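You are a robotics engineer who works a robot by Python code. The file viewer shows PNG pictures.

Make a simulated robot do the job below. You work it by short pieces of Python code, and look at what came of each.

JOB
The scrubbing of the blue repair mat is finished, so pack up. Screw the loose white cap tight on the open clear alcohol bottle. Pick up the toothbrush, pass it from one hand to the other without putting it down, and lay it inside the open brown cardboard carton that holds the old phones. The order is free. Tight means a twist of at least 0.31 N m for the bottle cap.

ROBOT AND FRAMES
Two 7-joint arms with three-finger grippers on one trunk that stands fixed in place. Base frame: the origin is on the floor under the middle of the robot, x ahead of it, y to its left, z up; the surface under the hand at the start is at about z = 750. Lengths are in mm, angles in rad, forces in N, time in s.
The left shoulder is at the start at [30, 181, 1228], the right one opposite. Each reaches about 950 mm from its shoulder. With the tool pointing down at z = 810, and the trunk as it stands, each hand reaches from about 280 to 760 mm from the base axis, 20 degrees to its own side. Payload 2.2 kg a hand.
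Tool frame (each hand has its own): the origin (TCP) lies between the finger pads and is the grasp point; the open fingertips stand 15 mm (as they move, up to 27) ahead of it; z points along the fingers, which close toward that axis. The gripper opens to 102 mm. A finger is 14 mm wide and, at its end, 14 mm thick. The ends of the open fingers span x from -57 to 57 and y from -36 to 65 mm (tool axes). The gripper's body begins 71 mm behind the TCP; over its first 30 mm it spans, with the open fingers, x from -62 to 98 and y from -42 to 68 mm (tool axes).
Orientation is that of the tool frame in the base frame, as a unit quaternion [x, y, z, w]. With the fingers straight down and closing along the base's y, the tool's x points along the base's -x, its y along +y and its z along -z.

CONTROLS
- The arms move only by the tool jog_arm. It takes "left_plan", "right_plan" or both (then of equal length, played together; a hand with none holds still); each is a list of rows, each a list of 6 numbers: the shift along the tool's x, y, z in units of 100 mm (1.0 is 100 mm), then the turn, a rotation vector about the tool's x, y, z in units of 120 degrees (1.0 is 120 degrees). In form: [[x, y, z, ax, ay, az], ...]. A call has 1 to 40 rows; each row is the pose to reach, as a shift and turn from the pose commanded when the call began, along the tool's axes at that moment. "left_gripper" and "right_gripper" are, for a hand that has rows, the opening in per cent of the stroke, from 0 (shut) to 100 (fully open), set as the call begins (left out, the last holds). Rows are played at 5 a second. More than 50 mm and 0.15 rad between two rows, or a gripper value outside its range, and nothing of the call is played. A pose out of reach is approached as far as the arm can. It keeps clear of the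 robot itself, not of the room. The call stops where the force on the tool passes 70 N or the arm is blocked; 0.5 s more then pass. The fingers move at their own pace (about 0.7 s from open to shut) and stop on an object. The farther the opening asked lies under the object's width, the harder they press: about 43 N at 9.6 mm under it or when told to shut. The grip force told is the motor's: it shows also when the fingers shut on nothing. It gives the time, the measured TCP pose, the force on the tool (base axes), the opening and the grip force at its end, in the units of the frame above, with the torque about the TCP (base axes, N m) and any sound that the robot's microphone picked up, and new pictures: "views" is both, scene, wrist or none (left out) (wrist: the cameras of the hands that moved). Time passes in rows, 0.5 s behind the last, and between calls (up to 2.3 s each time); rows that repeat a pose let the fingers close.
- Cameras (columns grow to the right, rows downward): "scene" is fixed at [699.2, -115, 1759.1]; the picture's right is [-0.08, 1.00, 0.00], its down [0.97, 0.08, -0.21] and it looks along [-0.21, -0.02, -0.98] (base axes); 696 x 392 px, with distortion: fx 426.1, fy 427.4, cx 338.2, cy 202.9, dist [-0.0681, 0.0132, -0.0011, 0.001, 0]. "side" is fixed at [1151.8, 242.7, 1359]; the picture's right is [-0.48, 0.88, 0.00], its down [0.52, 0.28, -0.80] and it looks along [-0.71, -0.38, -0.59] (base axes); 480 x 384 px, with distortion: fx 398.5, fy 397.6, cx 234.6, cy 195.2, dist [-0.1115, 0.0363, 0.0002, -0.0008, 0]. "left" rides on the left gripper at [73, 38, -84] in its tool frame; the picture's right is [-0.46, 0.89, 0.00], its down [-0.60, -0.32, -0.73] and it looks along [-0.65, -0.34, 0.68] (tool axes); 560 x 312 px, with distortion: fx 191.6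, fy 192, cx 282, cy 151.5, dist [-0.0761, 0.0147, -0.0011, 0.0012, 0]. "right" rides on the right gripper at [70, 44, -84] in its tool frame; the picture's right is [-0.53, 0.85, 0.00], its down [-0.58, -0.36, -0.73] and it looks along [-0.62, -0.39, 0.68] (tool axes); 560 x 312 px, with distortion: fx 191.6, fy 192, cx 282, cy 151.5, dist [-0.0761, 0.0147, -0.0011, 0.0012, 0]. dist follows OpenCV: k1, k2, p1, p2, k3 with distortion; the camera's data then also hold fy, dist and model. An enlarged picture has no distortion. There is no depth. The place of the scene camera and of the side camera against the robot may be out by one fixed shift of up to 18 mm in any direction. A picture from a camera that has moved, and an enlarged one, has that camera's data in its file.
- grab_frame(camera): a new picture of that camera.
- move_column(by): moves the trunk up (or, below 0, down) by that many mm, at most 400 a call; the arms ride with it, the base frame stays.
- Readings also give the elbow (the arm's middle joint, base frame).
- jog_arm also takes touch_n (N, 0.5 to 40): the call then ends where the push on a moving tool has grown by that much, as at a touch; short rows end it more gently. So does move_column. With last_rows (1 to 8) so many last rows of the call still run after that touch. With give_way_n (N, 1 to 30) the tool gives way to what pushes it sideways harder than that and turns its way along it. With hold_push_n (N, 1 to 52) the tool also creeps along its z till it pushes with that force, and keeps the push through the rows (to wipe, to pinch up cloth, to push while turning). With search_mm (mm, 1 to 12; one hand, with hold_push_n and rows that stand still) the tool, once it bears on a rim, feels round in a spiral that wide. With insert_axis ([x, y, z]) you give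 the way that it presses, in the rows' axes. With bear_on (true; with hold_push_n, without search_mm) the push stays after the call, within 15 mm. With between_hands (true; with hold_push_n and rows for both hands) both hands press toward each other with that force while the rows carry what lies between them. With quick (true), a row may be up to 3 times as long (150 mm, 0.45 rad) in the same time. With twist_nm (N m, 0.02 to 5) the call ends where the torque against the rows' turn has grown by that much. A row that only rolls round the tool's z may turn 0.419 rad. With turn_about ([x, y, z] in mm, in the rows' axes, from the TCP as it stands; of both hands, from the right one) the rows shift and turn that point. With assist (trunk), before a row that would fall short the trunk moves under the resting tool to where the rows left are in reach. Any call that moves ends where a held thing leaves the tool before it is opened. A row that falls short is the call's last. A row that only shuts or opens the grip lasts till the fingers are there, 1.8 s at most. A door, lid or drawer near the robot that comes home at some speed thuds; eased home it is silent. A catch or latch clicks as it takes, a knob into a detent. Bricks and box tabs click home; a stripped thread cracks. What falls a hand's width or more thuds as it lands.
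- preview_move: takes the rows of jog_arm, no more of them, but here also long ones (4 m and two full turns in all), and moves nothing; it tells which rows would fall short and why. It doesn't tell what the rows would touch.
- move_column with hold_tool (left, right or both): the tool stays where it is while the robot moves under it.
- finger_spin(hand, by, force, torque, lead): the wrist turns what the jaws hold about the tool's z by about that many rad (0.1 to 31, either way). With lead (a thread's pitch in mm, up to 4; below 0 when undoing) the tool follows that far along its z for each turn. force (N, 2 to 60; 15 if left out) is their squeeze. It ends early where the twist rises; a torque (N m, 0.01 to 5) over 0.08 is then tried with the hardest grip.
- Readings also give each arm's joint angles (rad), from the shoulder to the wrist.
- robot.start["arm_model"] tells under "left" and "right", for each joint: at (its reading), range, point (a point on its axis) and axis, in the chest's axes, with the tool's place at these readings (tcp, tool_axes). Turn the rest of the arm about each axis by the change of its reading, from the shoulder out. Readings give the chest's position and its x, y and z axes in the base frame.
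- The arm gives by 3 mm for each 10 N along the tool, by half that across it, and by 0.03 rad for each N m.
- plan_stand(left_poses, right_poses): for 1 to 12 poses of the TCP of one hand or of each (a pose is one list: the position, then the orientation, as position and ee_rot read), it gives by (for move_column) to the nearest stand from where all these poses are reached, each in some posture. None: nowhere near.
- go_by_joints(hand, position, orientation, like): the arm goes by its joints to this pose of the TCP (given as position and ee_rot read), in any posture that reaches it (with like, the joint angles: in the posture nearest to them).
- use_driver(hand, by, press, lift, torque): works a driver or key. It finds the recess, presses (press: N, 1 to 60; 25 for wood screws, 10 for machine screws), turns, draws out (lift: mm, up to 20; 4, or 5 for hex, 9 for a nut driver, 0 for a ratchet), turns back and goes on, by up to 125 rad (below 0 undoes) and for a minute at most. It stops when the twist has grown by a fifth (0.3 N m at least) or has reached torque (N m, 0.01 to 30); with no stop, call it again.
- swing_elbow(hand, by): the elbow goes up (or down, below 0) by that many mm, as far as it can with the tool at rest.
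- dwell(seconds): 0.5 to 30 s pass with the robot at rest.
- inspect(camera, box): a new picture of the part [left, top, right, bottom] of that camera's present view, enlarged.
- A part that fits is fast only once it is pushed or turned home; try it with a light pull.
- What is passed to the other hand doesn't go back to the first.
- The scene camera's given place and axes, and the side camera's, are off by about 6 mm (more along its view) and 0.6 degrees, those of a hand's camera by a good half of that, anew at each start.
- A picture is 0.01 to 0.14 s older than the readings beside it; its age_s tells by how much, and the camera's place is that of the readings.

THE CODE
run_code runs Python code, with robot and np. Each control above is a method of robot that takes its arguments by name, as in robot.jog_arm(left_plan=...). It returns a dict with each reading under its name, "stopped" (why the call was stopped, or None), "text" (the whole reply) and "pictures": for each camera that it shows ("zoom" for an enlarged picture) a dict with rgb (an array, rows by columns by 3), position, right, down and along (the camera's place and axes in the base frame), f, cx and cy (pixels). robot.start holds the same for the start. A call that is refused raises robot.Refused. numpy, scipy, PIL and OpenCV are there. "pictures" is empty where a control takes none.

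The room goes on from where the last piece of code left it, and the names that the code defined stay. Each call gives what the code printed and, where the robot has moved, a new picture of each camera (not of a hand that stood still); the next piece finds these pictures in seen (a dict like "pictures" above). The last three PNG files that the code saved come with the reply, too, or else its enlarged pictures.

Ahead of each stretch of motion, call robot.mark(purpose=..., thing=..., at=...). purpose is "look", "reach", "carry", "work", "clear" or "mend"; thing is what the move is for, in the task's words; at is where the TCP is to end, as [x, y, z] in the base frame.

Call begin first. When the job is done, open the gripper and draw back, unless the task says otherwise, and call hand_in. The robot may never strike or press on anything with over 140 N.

Request:
begin()

```text
The code runs in /workdir/runs/start0.
time_s: 0.0
left_position: [676.3, 169.1, 1163.8]
left_ee_rot: [0.0, 1.0, 0.001, -0.001]
left_ft_force: [0.1, 0.4, 0.0]
left_wrist_torque: [0.04, -0.02, -0.01]
left_finger_gap: 100.1
left_finger_force: 0.0
left_joint angles: [-0.106, 0.878, -0.084, 1.087, -0.361, 1.312, 0.209]
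left_elbow: [332.3, 228.1, 1445.6]
right_position: [508.9, -412.4, 1092.7]
right_ee_rot: [-0.001, 1.0, 0.0, -0.001]
right_ft_force: [0.5, 0.1, 0.6]
right_wrist_torque: [0.02, 0.02, -0.01]
right_finger_gap: 99.8
right_finger_force: 0.1
right_joint angles: [0.37, 0.339, 0.218, 1.557, -0.407, 0.935, -0.141]
right_elbow: [210.0, -356.0, 1498.9]
trunk travel left (down, up): [-312.0, 228.0]
chest position: [4.4, -0.0, 1226.9]
chest axes: [[1.0, 0.0002, -0.0037], [-0.0002, 1.0, 0.0008], [0.0037, -0.0008, 1.0]]
at 0 s; pictures: scene, right, left, side
```

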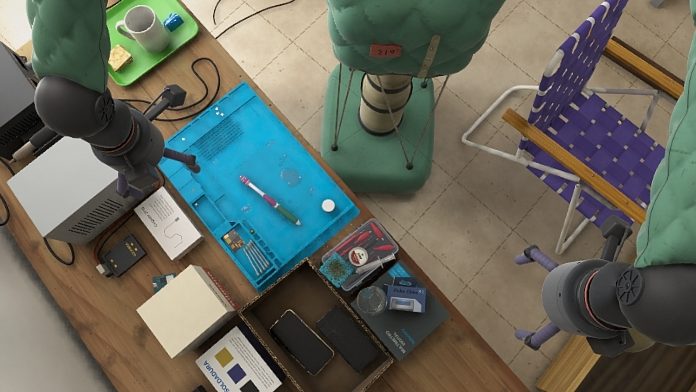

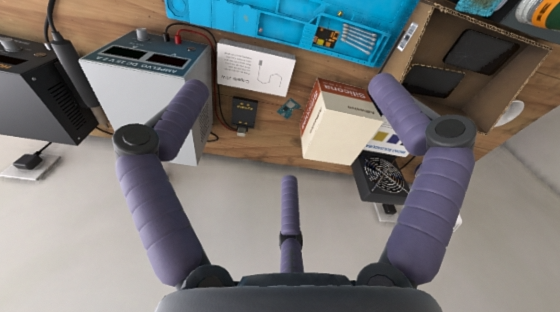

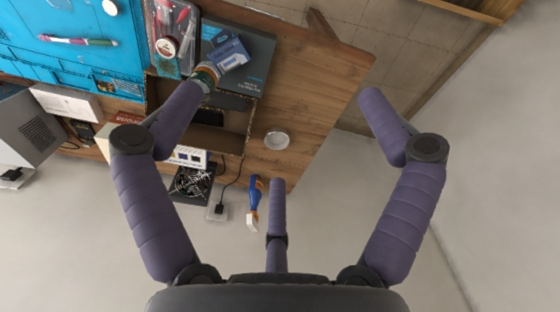

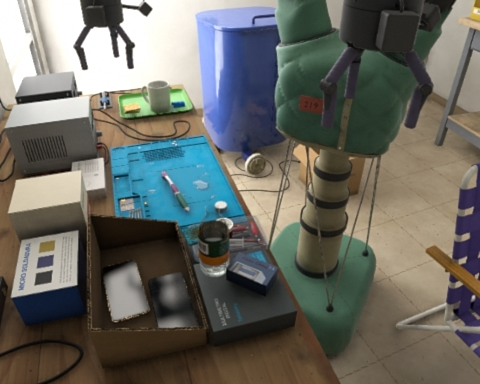

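```python
import pprint
s=robot.start
for k,v in s.items():
    if k not in('pictures',): 
        print(k); pprint.pprint(v)
for k,p in s['pictures'].items():
    print(k,{a:b for a,b in p.items() if a!='rgb'})
from PIL import Image
def save(p,name,scale=1):
    im=Image.fromarray(np.asarray(p['rgb']).astype(np.uint8))
    if scale!=1: im=im.resize((int(im.width*scale),int(im.height*scale)),Image.LANCZOS)
    im.save(name)
z1=robot.inspect(camera='scene',box=[220,150,360,250])
print(z1['text']); print({a:b for a,b in z1['pictures']['zoom'].items() if a!='rgb'}, z1['pictures']['zoom']['rgb'].shape)
z2=robot.inspect(camera='scene',box=[310,240,450,350])
z3=robot.inspect(camera='side',box=[150,160,290,300])
```

```text
stopped
None
text
('time_s: 0.0\n'
 'left_position: [676.3, 169.1, 1163.8]\n'
 'left_ee_rot: [0.0, 1.0, 0.001, -0.001]\n'
 'left_ft_force: [0.1, 0.4, 0.0]\n'
 'left_wrist_torque: [0.04, -0.02, -0.01]\n'
 'left_finger_gap: 100.1\n'
 'left_finger_force: 0.0\n'
 'left_joint angles: [-0.106, 0.878, -0.084, 1.087, -0.361, 1.312, 0.209]\n'
 'left_elbow: [332.3, 228.1, 1445.6]\n'
 'right_position: [508.9, -412.4, 1092.7]\n'
 'right_ee_rot: [-0.001, 1.0, 0.0, -0.001]\n'
 'right_ft_force: [0.5, 0.1, 0.6]\n'
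 'right_wrist_torque: [0.02, 0.02, -0.01]\n'
 'right_finger_gap: 99.8\n'
 'right_finger_force: 0.1\n'
 'right_joint angles: [0.37, 0.339, 0.218, 1.557, -0.407, 0.935, -0.141]\n'
 'right_elbow: [210.0, -356.0, 1498.9]\n'
 'trunk travel left (down, up): [-312.0, 228.0]\n'
 'chest position: [4.4, -0.0, 1226.9]\n'
 'chest axes: [[1.0, 0.0002, -0.0037], [-0.0002, 1.0, 0.0008], [0.0037, '
 '-0.0008, 1.0]]')
time_s
0.0
left_position
[676.3, 169.1, 1163.8]
left_ee_rot
[0.0, 1.0, 0.001, -0.001]
left_ft_force
[0.1, 0.4, 0.0]
left_wrist_torque
[0.04, -0.02, -0.01]
left_finger_gap
100.1
left_finger_force
0.0
left_joint angles
[-0.106, 0.878, -0.084, 1.087, -0.361, 1.312, 0.209]
left_elbow
[332.3, 228.1, 1445.6]
right_position
[508.9, -412.4, 1092.7]
right_ee_rot
[-0.001, 1.0, 0.0, -0.001]
right_ft_force
[0.5, 0.1, 0.6]
right_wrist_torque
[0.02, 0.02, -0.01]
right_finger_gap
99.8
right_finger_force
0.1
right_joint angles
[0.37, 0.339, 0.218, 1.557, -0.407, 0.935, -0.141]
right_elbow
[210.0, -356.0, 1498.9]
trunk travel left (down, up)
[-312.0, 228.0]
chest position
[4.4, -0.0, 1226.9]
chest axes
[[1.0, 0.0002, -0.0037], [-0.0002, 1.0, 0.0008], [0.0037, -0.0008, 1.0]]
arm_model
{'left': {'at': [-0.10647,
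                 0.87877,
                 -0.08308,
                 1.08699,
                 -0.36059,
                 1.31196,
                 0.20874],
          'axis': [[-0.0034, 0.3437, 0.9391],
                   [0.1075, 0.9338, -0.3414],
                   [0.1075, 0.9338, -0.3414],
                   [0.1075, 0.9338, -0.3414],
                   [-0.9473, 0.2005, 0.2499],
                   [0.2071, 0.9783, 0.0003],
                   [-0.0062, 0.001, 1.0]],
          'point': [[26.1, 124.7, -156.0],
                    [25.5, 182.3, 1.3],
                    [168.4, 209.0, 119.3],
                    [327.4, 228.7, 223.2],
                    [443.7, 217.8, 230.0],
                    [666.3, 170.6, 171.3],
                    [666.7, 170.6, 101.3]],
          'range': [[-2.25147, 2.25147],
                    [-1.46608, 2.05949],
                    [-0.45379, 1.65806],
                    [0.03491, 2.56563],
                    [-2.86234, 2.86234],
                    [-2.00713, 2.00713],
                    [-3.00197, 3.00197]],
          'slides': [False, False, False, False, False, False, False],
          'tcp': [667.7, 170.4, -57.2],
          'tool_axes': [[-1.0, -0.0001, -0.0062],
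                        [-0.0001, 1.0, -0.001],
                        [0.0062, -0.001, -1.0]]},
 'right': {'at': [0.36966,
                  0.33807,
                  0.21886,
                  1.55648,
                  -0.40719,
                  0.93567,
                  -0.1419],
           'axis': [[0.0034, 0.3421, -0.9397],
                    [0.3602, 0.8762, 0.3203],
                    [0.3602, 0.8762, 0.3203],
                    [0.3602, 0.8762, 0.3203],
                    [0.8007, -0.1141, -0.5881],
                    [0.1412, 0.99, 0.0001],
                    [0.0063, -0.0008, -1.0]],
           'point': [[26.1, -122.9, -155.8],
                     [25.5, -180.2, 1.6],
                     [82.8, -261.7, 160.1],
                     [204.8, -353.7, 274.7],
                     [311.5, -384.2, 237.9],
                     [499.7, -411.0, 99.7],
                     [500.1, -411.1, 29.7]],
           'range': [[-2.25147, 2.25147],
                     [-1.46608, 2.05949],
                     [-0.45379, 1.65806],
                     [0.03491, 2.56563],
                     [-2.86234, 2.86234],
                     [-2.00713, 2.00713],
                     [-3.00197, 3.00197]],
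           'slides': [False, False, False, False, False, False, False],
           'tcp': [501.1, -411.2, -128.8],
           'tool_axes': [[-1.0, -0.0003, -0.0063],
                         [-0.0003, 1.0, -0.0008],
                         [0.0063, -0.0008, -1.0]]}}
scene {'position': array([ 699.2, -115. , 1759.1]), 'right': array([-0.0834,  0.9965,  0.    ]), 'down': array([ 0.9735,  0.0815, -0.2136]), 'along': array([-0.2129, -0.0178, -0.9769]), 'f': 426.1, 'cx': 338.2, 'cy': 202.9, 'fy': 427.4, 'dist': array([-0.0681,  0.0132, -0.0011,  0.001 ,  0.    ]), 'model': 'radial', 'age_s': 0.088}
right {'position': array([ 439.8, -368.7, 1177. ]), 'right': array([ 0.5349,  0.845 , -0.0013]), 'down': array([ 0.5787, -0.3651,  0.7292]), 'along': array([ 0.6157, -0.3908, -0.6843]), 'f': 191.6, 'cx': 282.0, 'cy': 151.5, 'fy': 192.0, 'dist': array([-0.0761,  0.0147, -0.0011,  0.0012,  0.    ]), 'model': 'radial', 'age_s': 0.027}
left {'position': array([ 602.5,  206.8, 1248.3]), 'right': array([0.4656, 0.885 , 0.0015]), 'down': array([ 0.6039, -0.3189,  0.7305]), 'along': array([ 0.647 , -0.3391, -0.683 ]), 'f': 191.6, 'cx': 282.0, 'cy': 151.5, 'fy': 192.0, 'dist': array([-0.0761,  0.0147, -0.0011,  0.0012,  0.    ]), 'model': 'radial', 'age_s': 0.044}
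side {'position': array([1151.8,  242.7, 1359. ]), 'right': array([-0.4757,  0.8796,  0.    ]), 'down': array([ 0.5228,  0.2827, -0.8042]), 'along': array([-0.7074, -0.3825, -0.5944]), 'f': 398.5, 'cx': 234.6, 'cy': 195.2, 'fy': 397.6, 'dist': array([-0.1115,  0.0363,  0.0002, -0.0008,  0.    ]), 'model': 'radial', 'age_s': 0.044}
3.88 times; it has an f, cx and cy of its own
{'position': array([ 699.2, -115. , 1759.1]), 'right': array([-0.0834,  0.9965,  0.    ]), 'down': array([ 0.9735,  0.0815, -0.2136]), 'along': array([-0.2129, -0.0178, -0.9769]), 'f': 1653.6, 'cx': 536.5, 'cy': 205.8, 'age_s': 0.088} (390, 696, 3)
at 0 s; pictures: 002_zoom.png, 003_zoom.png, 004_zoom.png
```

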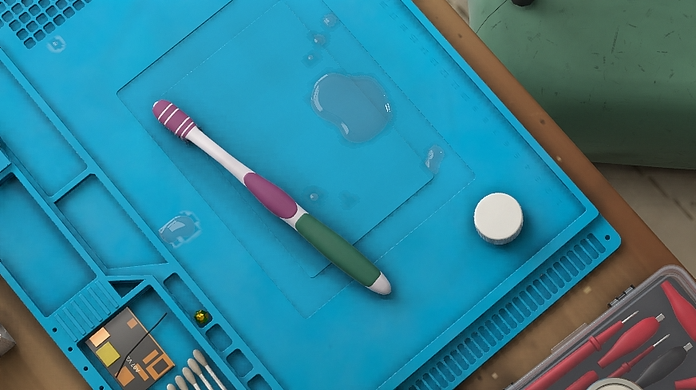

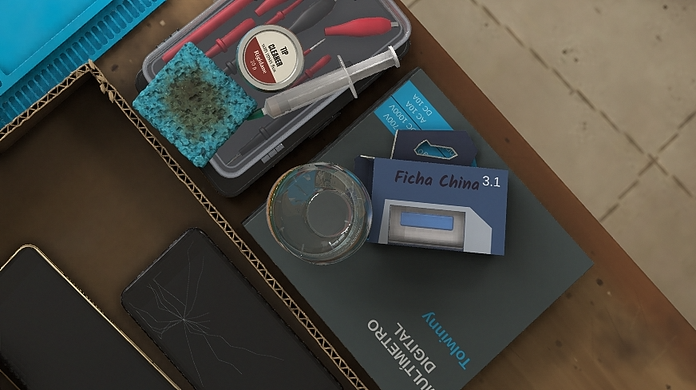

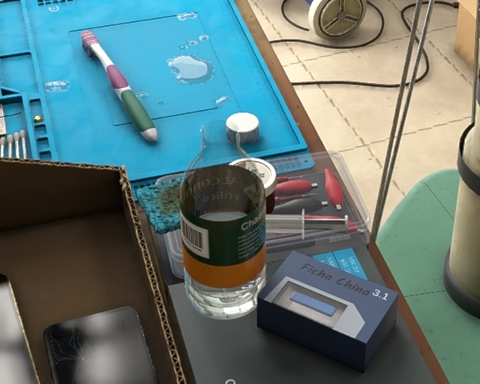

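```python
import cv2
from scipy.spatial.transform import Rotation as R
def ray(p,u,v):
    f=p['f']; fy=p.get('fy',f)
    if 'dist' in p and p['dist'] is not None:
        K=np.array([[f,0,p['cx']],[0,fy,p['cy']],[0,0,1.]])
        x,y=cv2.undistortPointsIter(np.array([[[u,v]]],float),K,np.array(p['dist'],float),None,None,(cv2.TERM_CRITERIA_COUNT|cv2.TERM_CRITERIA_EPS,100,1e-9))[0,0]
    else:
        x=(u-p['cx'])/f; y=(v-p['cy'])/fy
    d=np.array(p['right'])*x+np.array(p['down'])*y+np.array(p['along'])
    return np.array(p['position'],float), d/np.linalg.norm(d)
def onz(p,u,v,z):
    o,d=ray(p,u,v); return o+d*(z-o[2])/d[2]
def proj(p,X):
    X=np.atleast_2d(np.array(X,float))-np.array(p['position'])
    c=np.stack([X@np.array(p['right']),X@np.array(p['down']),X@np.array(p['along'])],1)
    x=c[:,0]/c[:,2]; y=c[:,1]/c[:,2]
    if 'dist' in p and p['dist'] is not None:
        k1,k2,p1,p2,k3=p['dist']; r2=x*x+y*y; q=1+k1*r2+k2*r2*r2+k3*r2**3
        x,y=x*q+2*p1*x*y+p2*(r2+2*x*x), y*q+p1*(r2+2*y*y)+2*p2*x*y
    return np.stack([p['f']*x+p['cx'],p.get('fy',p['f'])*y+p['cy']],1)
def tri(obs):
    A=np.zeros((3,3));b=np.zeros(3); rs=[ray(*o) for o in obs]
    for o,d in rs:
        M=np.eye(3)-np.outer(d,d);A+=M;b+=M@o
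    X=np.linalg.solve(A,b)
    return X,[float(np.linalg.norm(np.cross(X-o,d))) for o,d in rs]
def zoom(cam,box):
    r=robot.inspect(camera=cam,box=box); return r['pictures']['zoom']
Z1=z1['pictures']['zoom'];Z2=z2['pictures']['zoom'];Z3=z3['pictures']['zoom']
Z4=zoom('side',[183,195,250,285])
Z5=zoom('scene',[345,270,410,330])
Z6=zoom('left',[170,35,260,110])
save(Z4,'a.png',2);save(Z5,'b.png',1.5);save(Z6,'c.png',2)
```

```text
at 0 s; pictures: a.png, b.png, c.png
```

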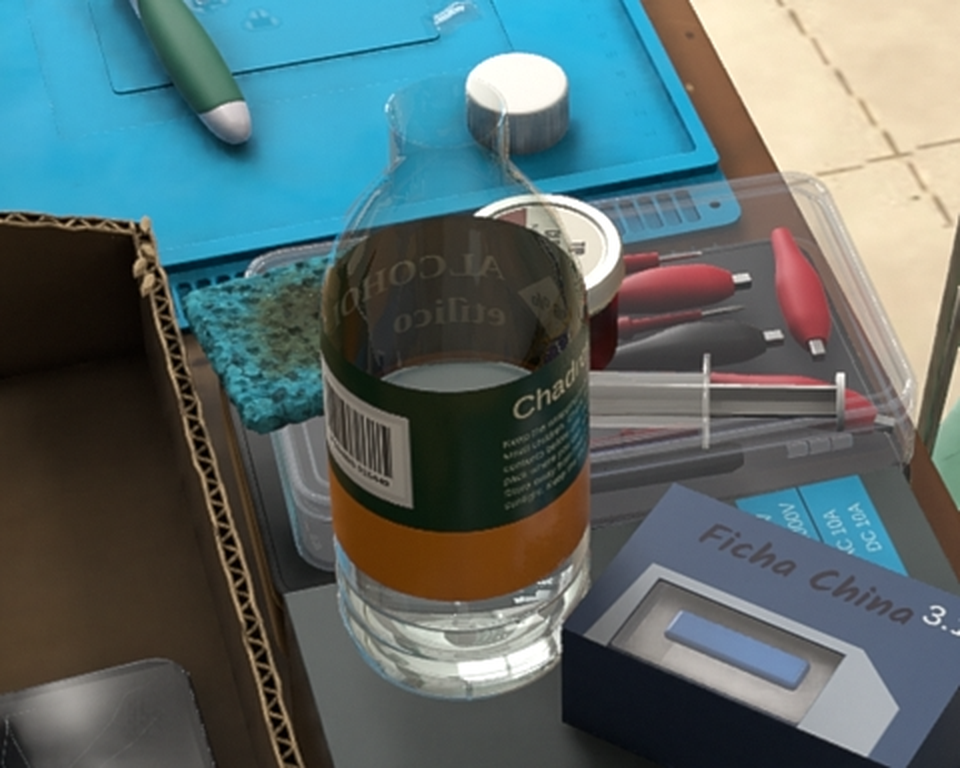

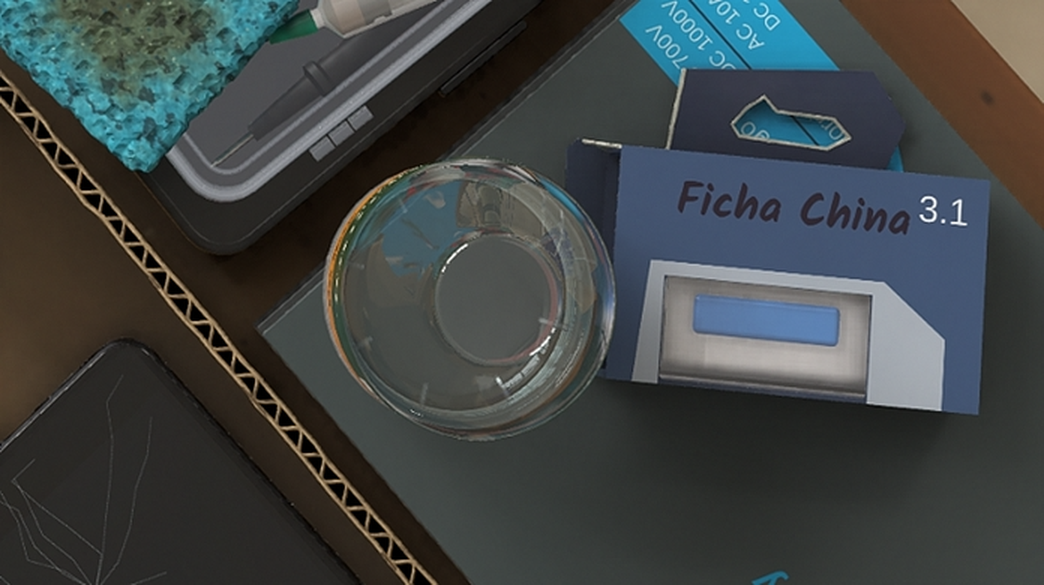

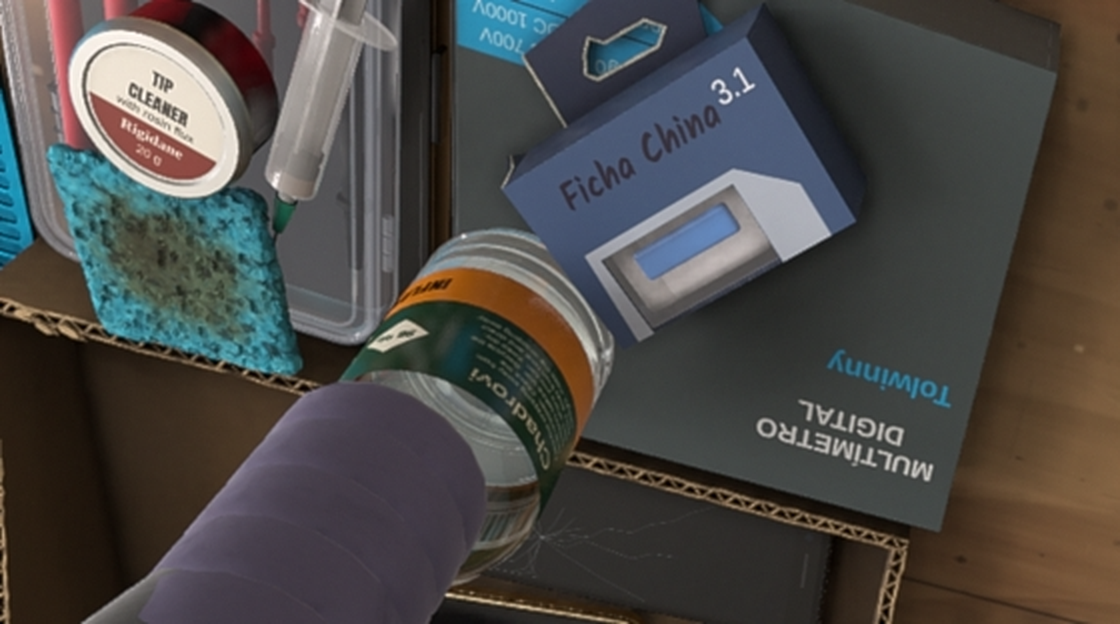

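```python
Z7=zoom('left',[20,0,150,75])
Z8=zoom('right',[290,0,440,85])
Z9=zoom('side',[150,160,240,230])
save(Z7,'a.png',2);save(Z8,'b.png',2);save(Z9,'c.png',2)
print('cap top',tri([(Z1,498,214),(Z4,517/2,83/2)]))
print('neck top',tri([(Z5,499/1.5,299/1.5),(Z4,447/2,108/2)]))
print('brush tail',tri([(Z1,386,291),(Z4,238/2,138/2)]))
print('ficha TR',tri([(Z5,990/1.5,181/1.5),(Z6,747/2,38/2)]))
print('ficha TL',tri([(Z5,622/1.5,146/1.5),(Z6,503/2,188/2)]),tri([(Z5,622/1.5,146/1.5),(Z4,675/2,483/2)]))
```

```text
cap top (array([ 487.58339284, -155.9551738 ,  757.27122516]), [0.7760774900752337, 0.7760774900753695])
neck top (array([702.0613477 , -44.02109752, 938.9643982 ]), [0.7368108355136777, 0.7368108355135166])
brush tail (array([ 539.47631275, -220.31030584,  748.73745839]), [1.712637059460369, 1.7126370594604974])
ficha TR (array([666.48446566,  73.04207432, 821.37077263]), [1.6246600258943196, 1.6246600258942292])
ficha TL (array([665.23329094,  -9.42997754, 819.07211405]), [1.9631409407517393, 1.9631409407518414]) (array([667.10402772,  -8.94397545, 820.33080837]), [0.10862375971102559, 0.1086237597110095])
at 0 s; pictures: a.png, b.png, c.png
```

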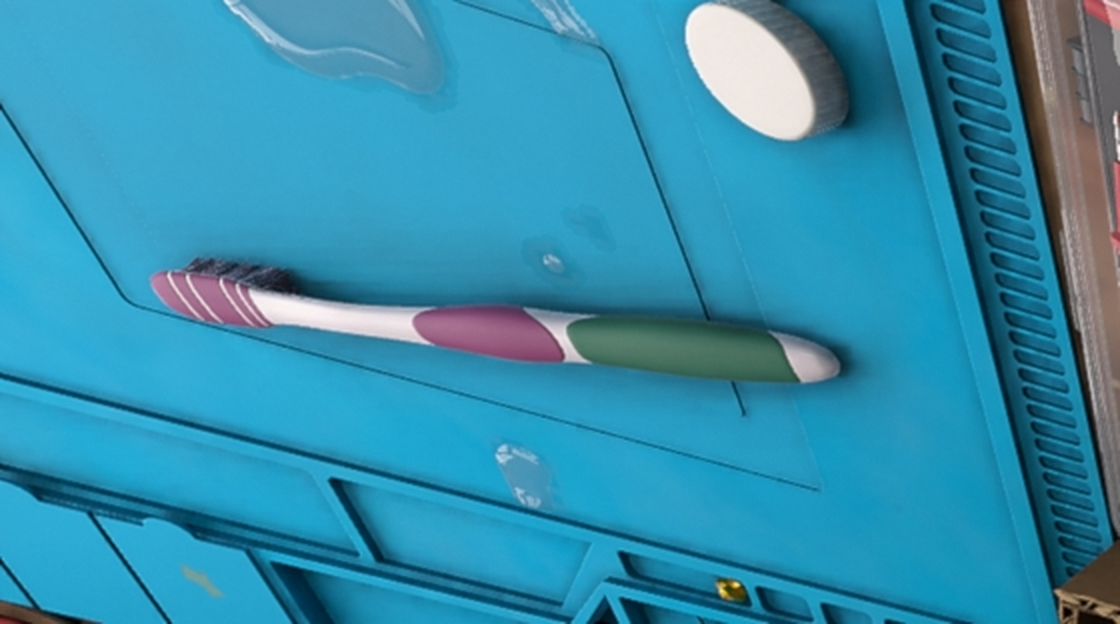

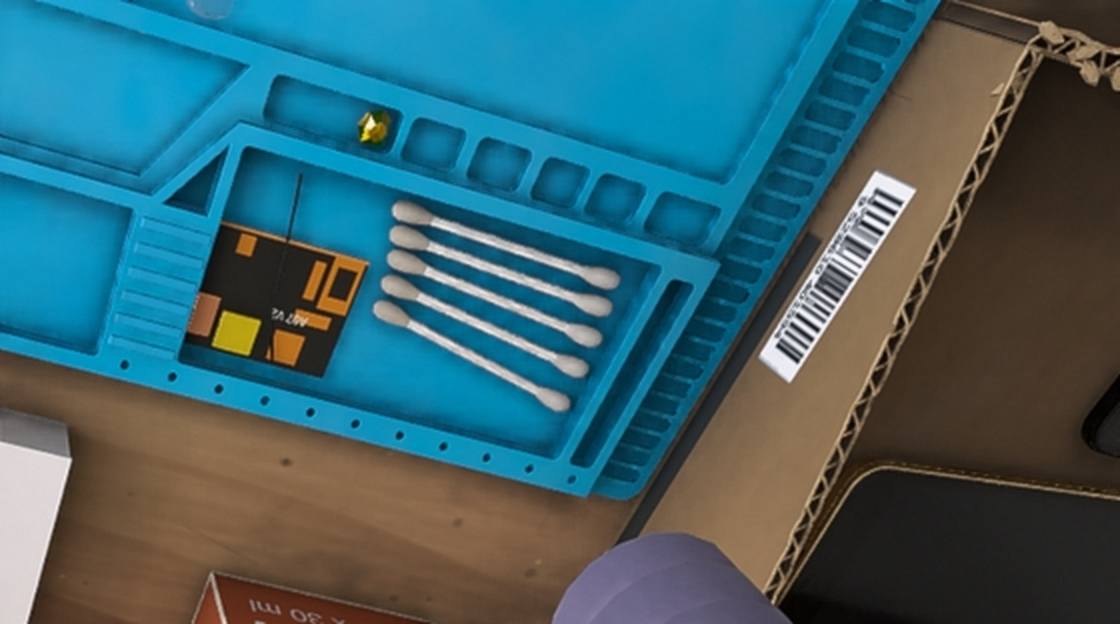

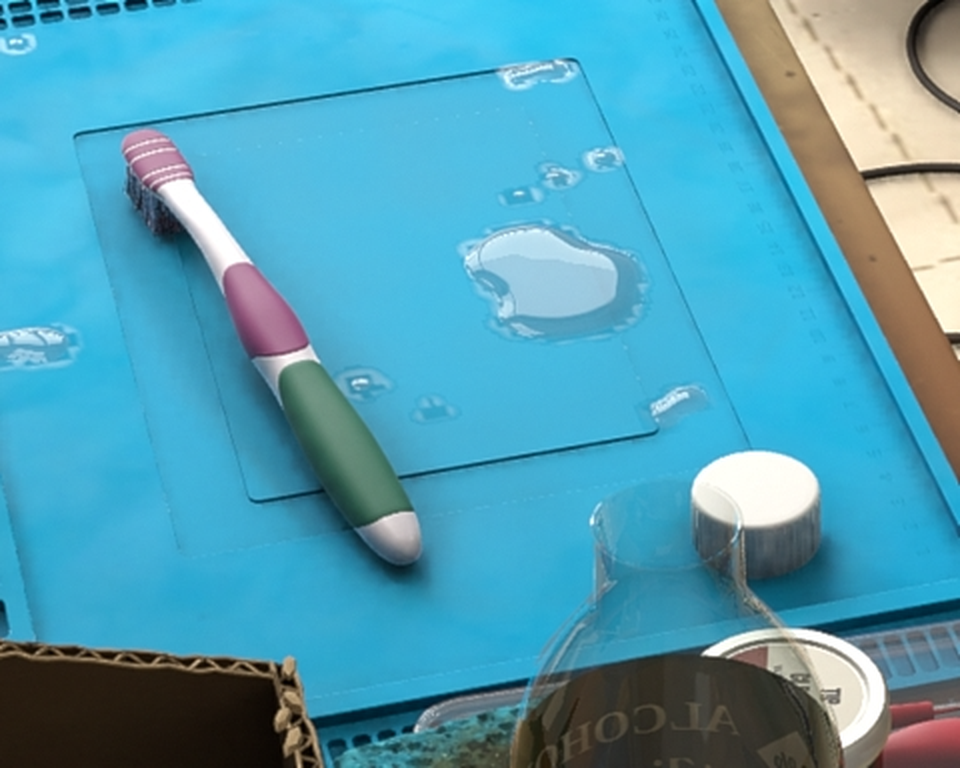

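```python
Z10=zoom('scene',[205,215,405,392])
Z11=zoom('right',[410,0,560,135])
Z12=zoom('side',[75,185,305,375])
save(Z10,'a.png',2);save(Z11,'b.png',2);save(Z12,'c.png',2.5)
```

```text
at 0 s; pictures: a.png, b.png, c.png
```

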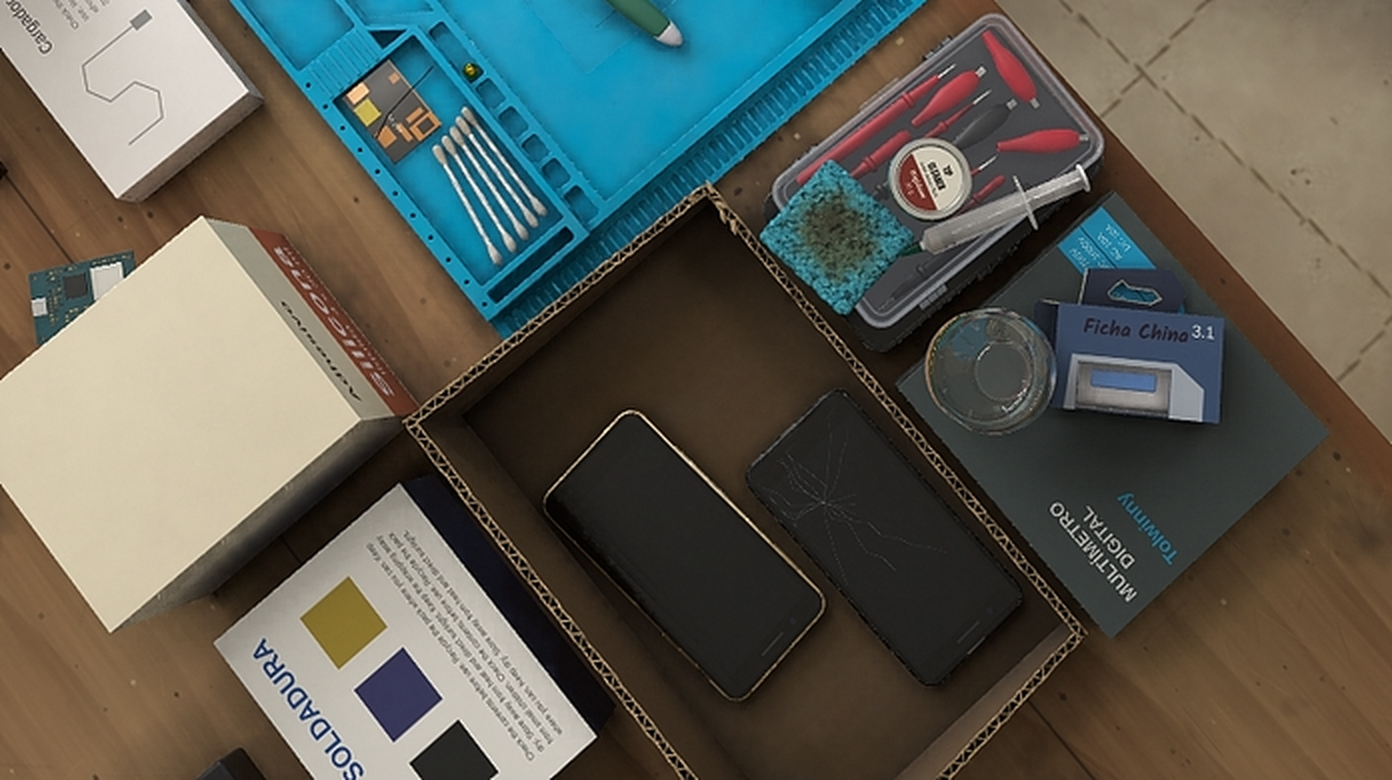

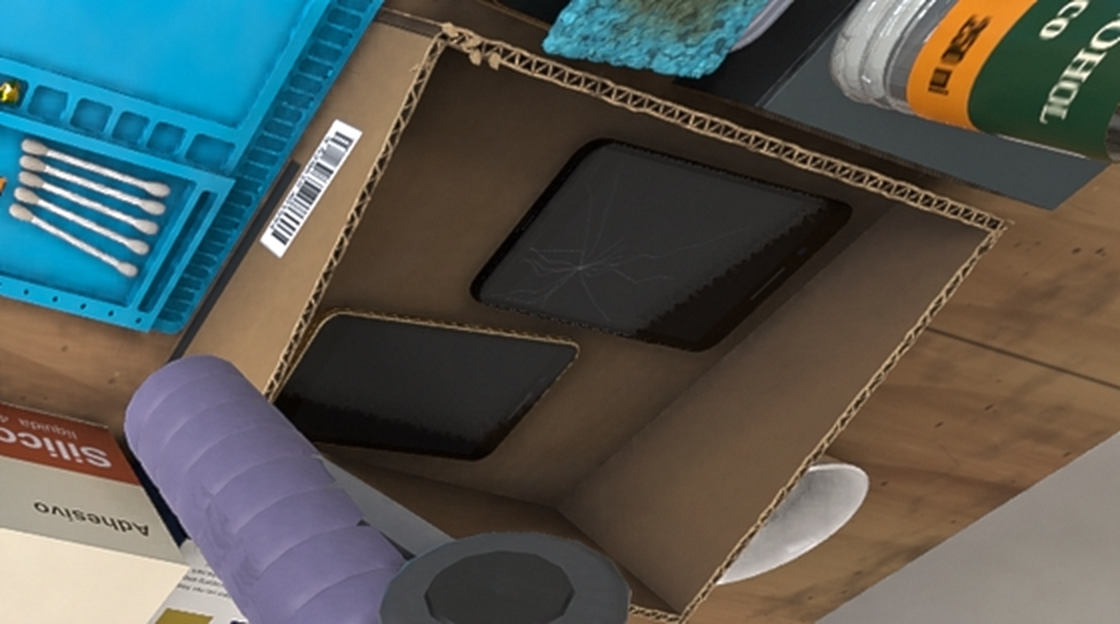

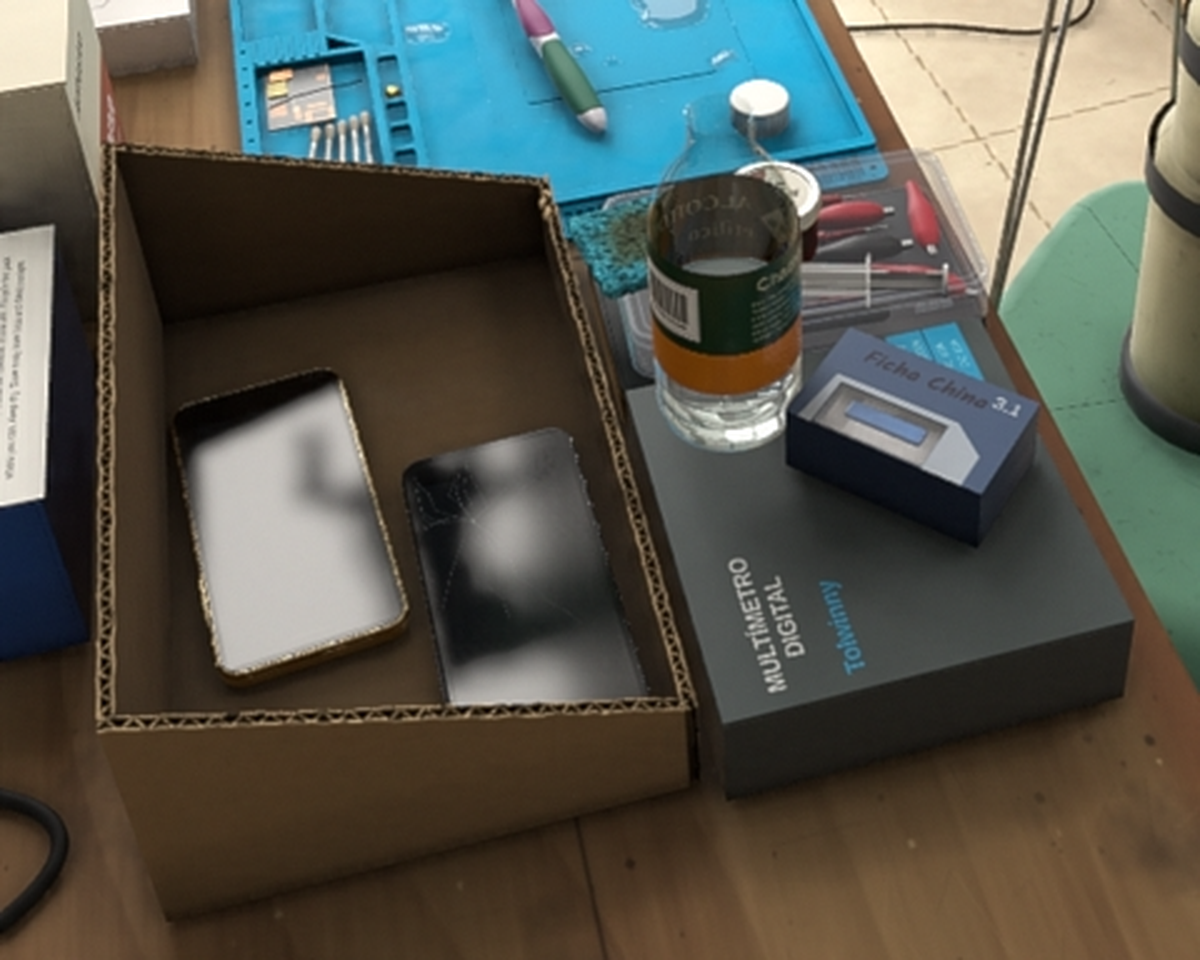

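```python
from scipy.optimize import least_squares
OBS=[]
def ob(name,cam,p,U,V,s=1): OBS.append((name,cam,p,(U+.5)/s-.5,(V+.5)/s-.5))
ob('cap','scene',Z1,498,214);ob('cap','side',Z9,756,488,2);ob('cap','left',Z7,749,71,2)
ob('gem','scene',Z1,202,317);ob('gem','left',Z7,730,589,2);ob('gem','right',Z8,373,126,2);ob('gem','side',Z12,392,91,2.5)
ob('sq1','scene',Z1,117,93);ob('sq1','side',Z9,75,133,2);ob('sq1','left',Z7,128,303,2)
ob('sq2','scene',Z1,434,178);ob('sq2','side',Z9,659,433,2);ob('sq2','left',Z7,606,49,2)
ob('sq3','scene',Z1,311,278);ob('sq3','side',Z9,251,501,2);ob('sq3','left',Z7,745,416,2)
ob('drop','scene',Z1,313,197);ob('drop','side',Z9,362,383,2);ob('drop','left',Z7,552,262,2)
ob('fTL','scene',Z5,622,146,1.5);ob('fTL','left',Z6,503,188,2);ob('fTL','side',Z4,675,483,2)
ob('fTR','scene',Z5,990,181,1.5);ob('fTR','left',Z6,747,38,2);ob('fTR','side',Z12,1040,402,2.5)
ob('fBR','scene',Z5,978,414,1.5);ob('fBR','left',Z6,856,221,2);ob('fBR','side',Z12,979,493,2.5)
ob('m1','scene',Z10,1112,637,2);ob('m1','left',Z6,940,530,2);ob('m1','side',Z12,723,724,2.5);ob('m1','right',Z11,1053,209,2)
ob('m2','scene',Z10,1328,432,2);ob('m2','left',Z6,1057,72,2);ob('m2','side',Z12,1133,619,2.5)
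ob('m3','scene',Z5,257,327,1.5);ob('m3','side',Z4,285,592,2)
ob('c1','scene',Z10,708,186,2);ob('c1','side',Z12,546,180,2.5);ob('c1','right',Z11,443,29,2)
ob('c2','scene',Z10,1086,633,2);ob('c2','side',Z12,695,708,2.5);ob('c2','right',Z11,1009,223,2);ob('c2','left',Z6,908,540,2)
ob('c3','scene',Z10,404,421,2);ob('c3','side',Z12,105,144,2.5)
ob('crack','scene',Z10,824,503,2);ob('crack','right',Z11,581,267,2);ob('crack','left',Z6,541,538,2)
ob('swab1','scene',Z10,496,257,2);ob('swab1','right',Z8,553,400,2)
ob('yel','scene',Z10,368,110,2);ob('yel','right',Z8,236,333,2)
ob('tip','scene',Z2,270,58);ob('tip','left',Z6,155,108,2)
ob('neck','scene',Z5,499,299,1.5);ob('neck','side',Z9,667,524,2)
ob('head','scene',Z1,156,103);ob('head','side',Z9,138,133,2);ob('head','left',Z7,152,281,2)
ob('tail','scene',Z1,389,292);ob('tail','side',Z9,408,560,2);ob('tail','left',Z7,840,367,2)
ob('green0','scene',Z1,299,220);ob('green0','side',Z9,298,362,2);ob('green0','left',Z7,568,338,2)
CAMS=['scene','side','left','right']
def corr(p,c):
    q=dict(p); B=np.stack([p['right'],p['down'],p['along']],1)
    B2=B@R.from_rotvec(c[:3]).as_matrix()
    q['right'],q['down'],q['along']=B2.T
    q['position']=np.array(p['position'])+B@c[3:6]+c[6:9]
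    return q
def BA(verbose=True):
    global CC,PTS
    names=sorted({o[0] for o in OBS})
    X0=np.array([tri([o[2:] for o in OBS if o[0]==n])[0] for n in names])
    def unpack(x):
        cc={c:np.r_[x[6*i:6*i+6], x[24:27] if i<2 else np.zeros(3)] for i,c in enumerate(CAMS)}
        return cc,dict(zip(names,x[27:].reshape(-1,3)))
    def res(x):
        cc,P=unpack(x); r=[]
        for n,c,p,u,v in OBS:
            q=corr(p,cc[c]); d=np.linalg.norm(P[n]-q['position'])
            o,dd=ray(q,u,v); e=np.cross(P[n]-o,dd)
            r+=list(e/(0.35+0.0003*d))
        for i,c in enumerate(CAMS):
            k=1 if i<2 else .6
            r+=list(x[6*i:6*i+3]/(0.007*k))+list(x[6*i+3:6*i+6]/(np.array([3.5,3.5,6])*k))
        r+=list(x[24:27]/8)
        return np.array(r)
    sol=least_squares(res,np.r_[np.zeros(27),X0.ravel()],x_scale='jac',loss='soft_l1',f_scale=2)
    CC,PTS=unpack(sol.x)
    cov=np.linalg.inv(sol.jac.T@sol.jac); sd=np.sqrt(np.diag(cov))[27:].reshape(-1,3)
    if verbose:
        for c in CAMS: print(c,np.round(np.degrees(CC[c][:3]),2),np.round(CC[c][3:],1))
        for n,s_ in zip(names,sd):
            es=[]
            for o in OBS:
                if o[0]==n:
                    oo,dd=ray(corr(o[2],CC[o[1]]),o[3],o[4]); es.append(round(float(np.linalg.norm(np.cross(PTS[n]-oo,dd))),1))
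            print(n,np.round(PTS[n],1),np.round(s_,1),es)
BA()
```

```text
scene [-0.05  0.26  0.55] [ 2.3  0.2 11.1 -5.9  1.9 -3.3]
side [ 0.32  0.24 -0.34] [-1.4 -2.6 -0.8 -5.9  1.9 -3.3]
left [ 0.04 -0.04 -0.02] [ 1.2  0.1 -1.4  0.   0.   0. ]
right [-0.15  0.13 -0.2 ] [-1.   0.4  2.   0.   0.   0. ]
c1 [ 614.9 -183.9  796.2] [2.5 2.2 3.6] [0.5, 0.3, 0.2]
c2 [817.6  19.3 796. ] [2.9 2.3 3.5] [0.2, 0.1, 0.2, 0.1]
c3 [ 738.9 -312.1  854.2] [2.8 2.6 3.7] [0.3, 0.3]
cap [ 486.6 -147.   770.6] [2.5 2.2 4. ] [0.8, 0.2, 0.5]
crack [ 768.3 -113.1  765. ] [2.8 2.3 3.7] [0.4, 0.2, 0.2]
drop [ 480.4 -261.1  755.7] [2.5 2.5 4.3] [0.3, 0.4, 0.1]
fBR [712.7  74.4 828.1] [2.6 2.3 3.4] [0.4, 0.1, 0.4]
fTL [661.3  -4.7 827.9] [2.5 2.2 3.4] [0.2, 0.1, 0.2]
fTR [663.   75.9 829.1] [2.5 2.3 3.4] [0.1, 0.1, 0.1]
gem [ 559.6 -320.1  758.7] [2.5 2.4 4.2] [0.2, 0.2, 0.3, 1.0]
green0 [ 497.  -266.1  770.6] [2.5 2.5 4.2] [1.3, 0.1, 0.8]
head [ 430.7 -361.9  767.5] [2.6 2.8 4.5] [0.7, 0.9, 0.7]
m1 [818.8  31.6 797.1] [2.9 2.3 3.5] [0.6, 0.1, 0.4, 0.1]
m2 [713.8 135.8 797.4] [2.6 2.4 3.6] [0.2, 0.1, 0.1]
m3 [706.1 -81.2 795.7] [2.7 2.2 3.6] [0.3, 0.3]
neck [695.3 -40.2 943. ] [2.6 2.2 3. ] [0.1, 0.1]
sq1 [ 424.4 -389.4  756.1] [2.7 2.9 4.6] [0.8, 0.2, 0.5]
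sq2 [ 462.5 -188.2  755.4] [2.5 2.3 4.2] [0.5, 0.4, 0.2]
sq3 [ 530.7 -257.4  754.8] [2.5 2.4 4.2] [0.3, 0.2, 0.3]
swab1 [ 657.  -295.6  759.5] [2.7 2.4 4.1] [0.0, 0.0]
tail [ 537.6 -208.8  761.3] [2.5 2.3 4.1] [1.0, 0.4, 0.6]
tip [605.  -71.9 825.6] [2.4 2.2 3.6] [0.7, 0.4]
yel [ 585.  -372.3  763.7] [2.6 2.6 4.6] [0.2, 0.1]
at 0 s; pictures: none, as the robot has not moved
```

```python
def C(p,cam): return corr(p,CC[cam])
def OZ(cam,p,U,V,z,s=1): return onz(C(p,cam),(U+.5)/s-.5,(V+.5)/s-.5,z)
np.set_printoptions(precision=2,suppress=True,linewidth=160)
print('cap d',np.linalg.norm(OZ('side',Z9,692,490,770,2)-OZ('side',Z9,821,490,770,2)), np.linalg.norm(OZ('scene',Z1,473.5,215,770)-OZ('scene',Z1,523,215,770)))
print('neck d',np.linalg.norm(OZ('side',Z9,590,524,943,2)-OZ('side',Z9,745,524,943,2)))
print('body d',np.linalg.norm(OZ('scene',Z5,323,299,895,1.5)-OZ('scene',Z5,617,299,895,1.5)))
print('carton c4',OZ('side',Z12,100,728,854,2.5),'bottom',OZ('side',Z12,166,918,752,2.5))
print('brush width',np.linalg.norm(OZ('scene',Z1,329,259,765)-OZ('scene',Z1,346,239,765)))
def circ(c,r,n=60):
    t=np.linspace(0,2*np.pi,n); return np.array(c)+np.stack([r*np.cos(t),r*np.sin(t),0*t],1)
def draw(p,cam,curves,name,s=2):
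    im=cv2.resize(np.asarray(p['rgb']).astype(np.uint8),None,fx=s,fy=s,interpolation=cv2.INTER_CUBIC)
    q=C(p,cam) if cam else p
    for cu in curves:
        uv=(proj(q,cu)+.5)*s-.5
        if len(uv)==1: cv2.circle(im,tuple(int(a) for a in np.round(uv[0])),3,(255,0,0),1)
        else: cv2.polylines(im,[np.round(uv*16).astype(np.int32)],False,(255,0,0),1,cv2.LINE_AA,4)
    Image.fromarray(im).save(name)
bx,by,bz=PTS['neck']; cx,cy,cz=PTS['cap']
cur=[circ([bx,by,bz],12.7),circ([bx,by,bz-14],12.7),circ([bx,by,895],30),circ([bx,by,835],30),circ([bx,by,800],30),circ([cx,cy,cz],14.7),circ([cx,cy,755],14.7)]
draw(Z4,'side',cur,'a.png');draw(Z5,'scene',cur,'b.png',1.5);draw(Z7,'left',cur,'c.png')
```

```text
cap d 29.42564654664827 29.828186673309478
neck d 24.682441197087183
body d 59.45777120031447
carton c4 [ 942.3  -109.16  854.  ] bottom [ 943.27 -108.45  752.  ]
brush width 15.789530172428302
at 0 s; pictures: a.png, b.png, c.png
```

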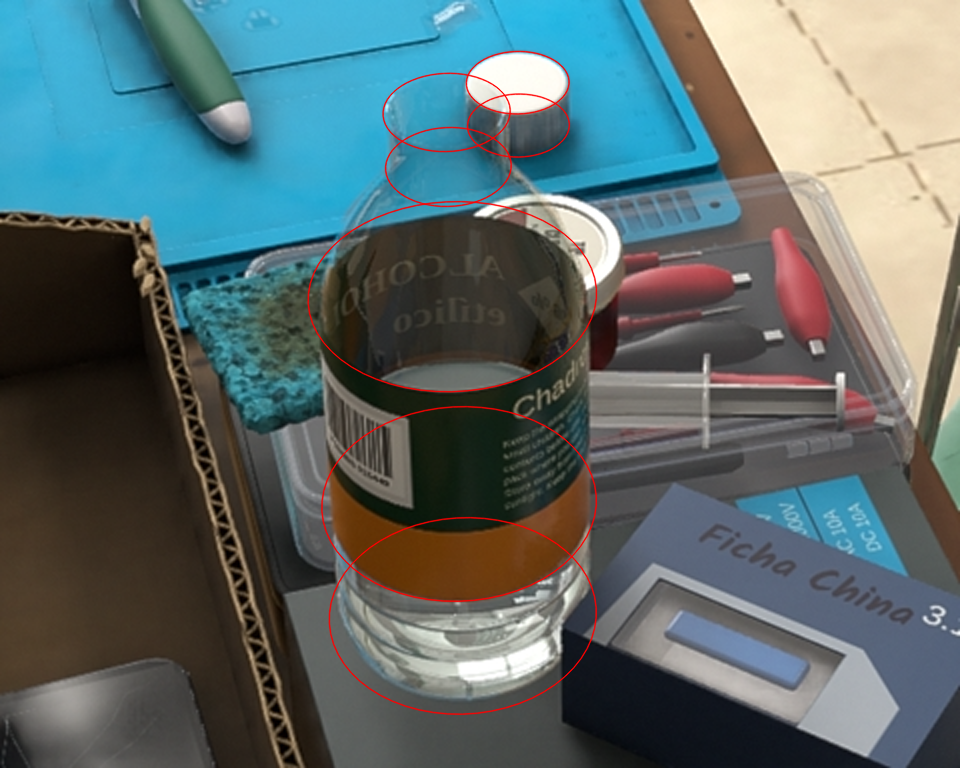

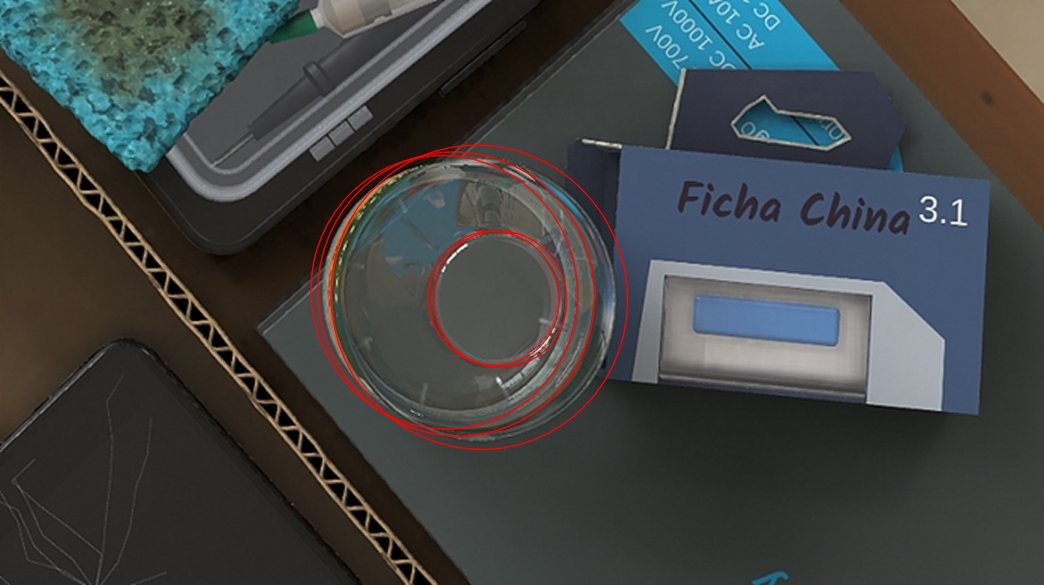

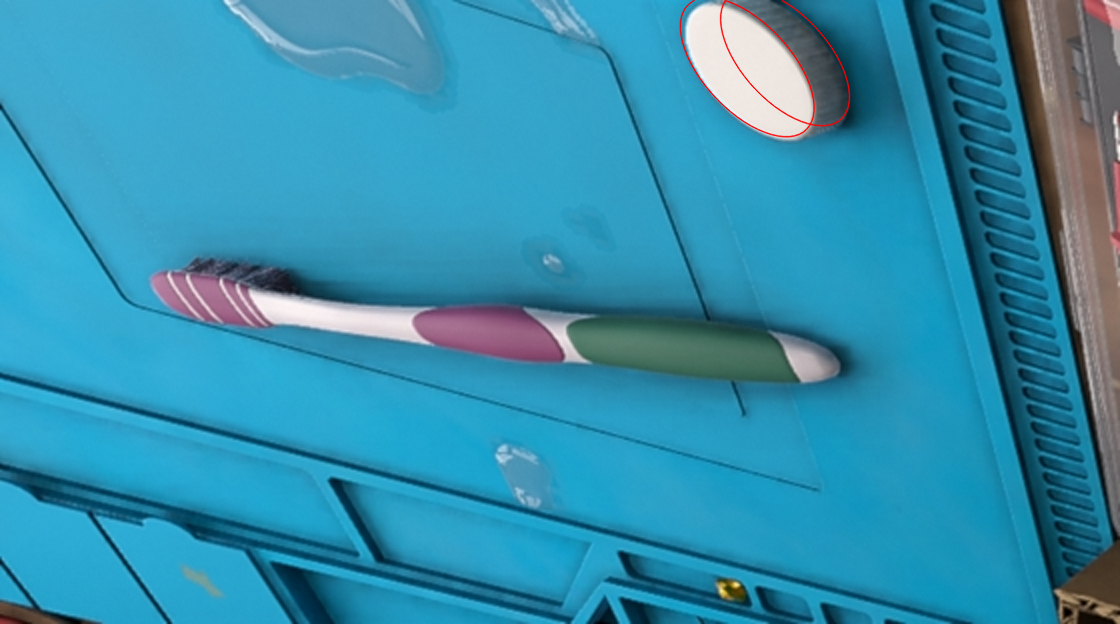

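```python
G1=zoom('side',[300,0,460,140])
G2=zoom('side',[60,0,170,85])
G3=zoom('scene',[500,205,696,370])
save(G1,'a.png',2);save(G2,'b.png',2);save(G3,'c.png',2)
```

```text
at 0 s; pictures: a.png, b.png, c.png
```

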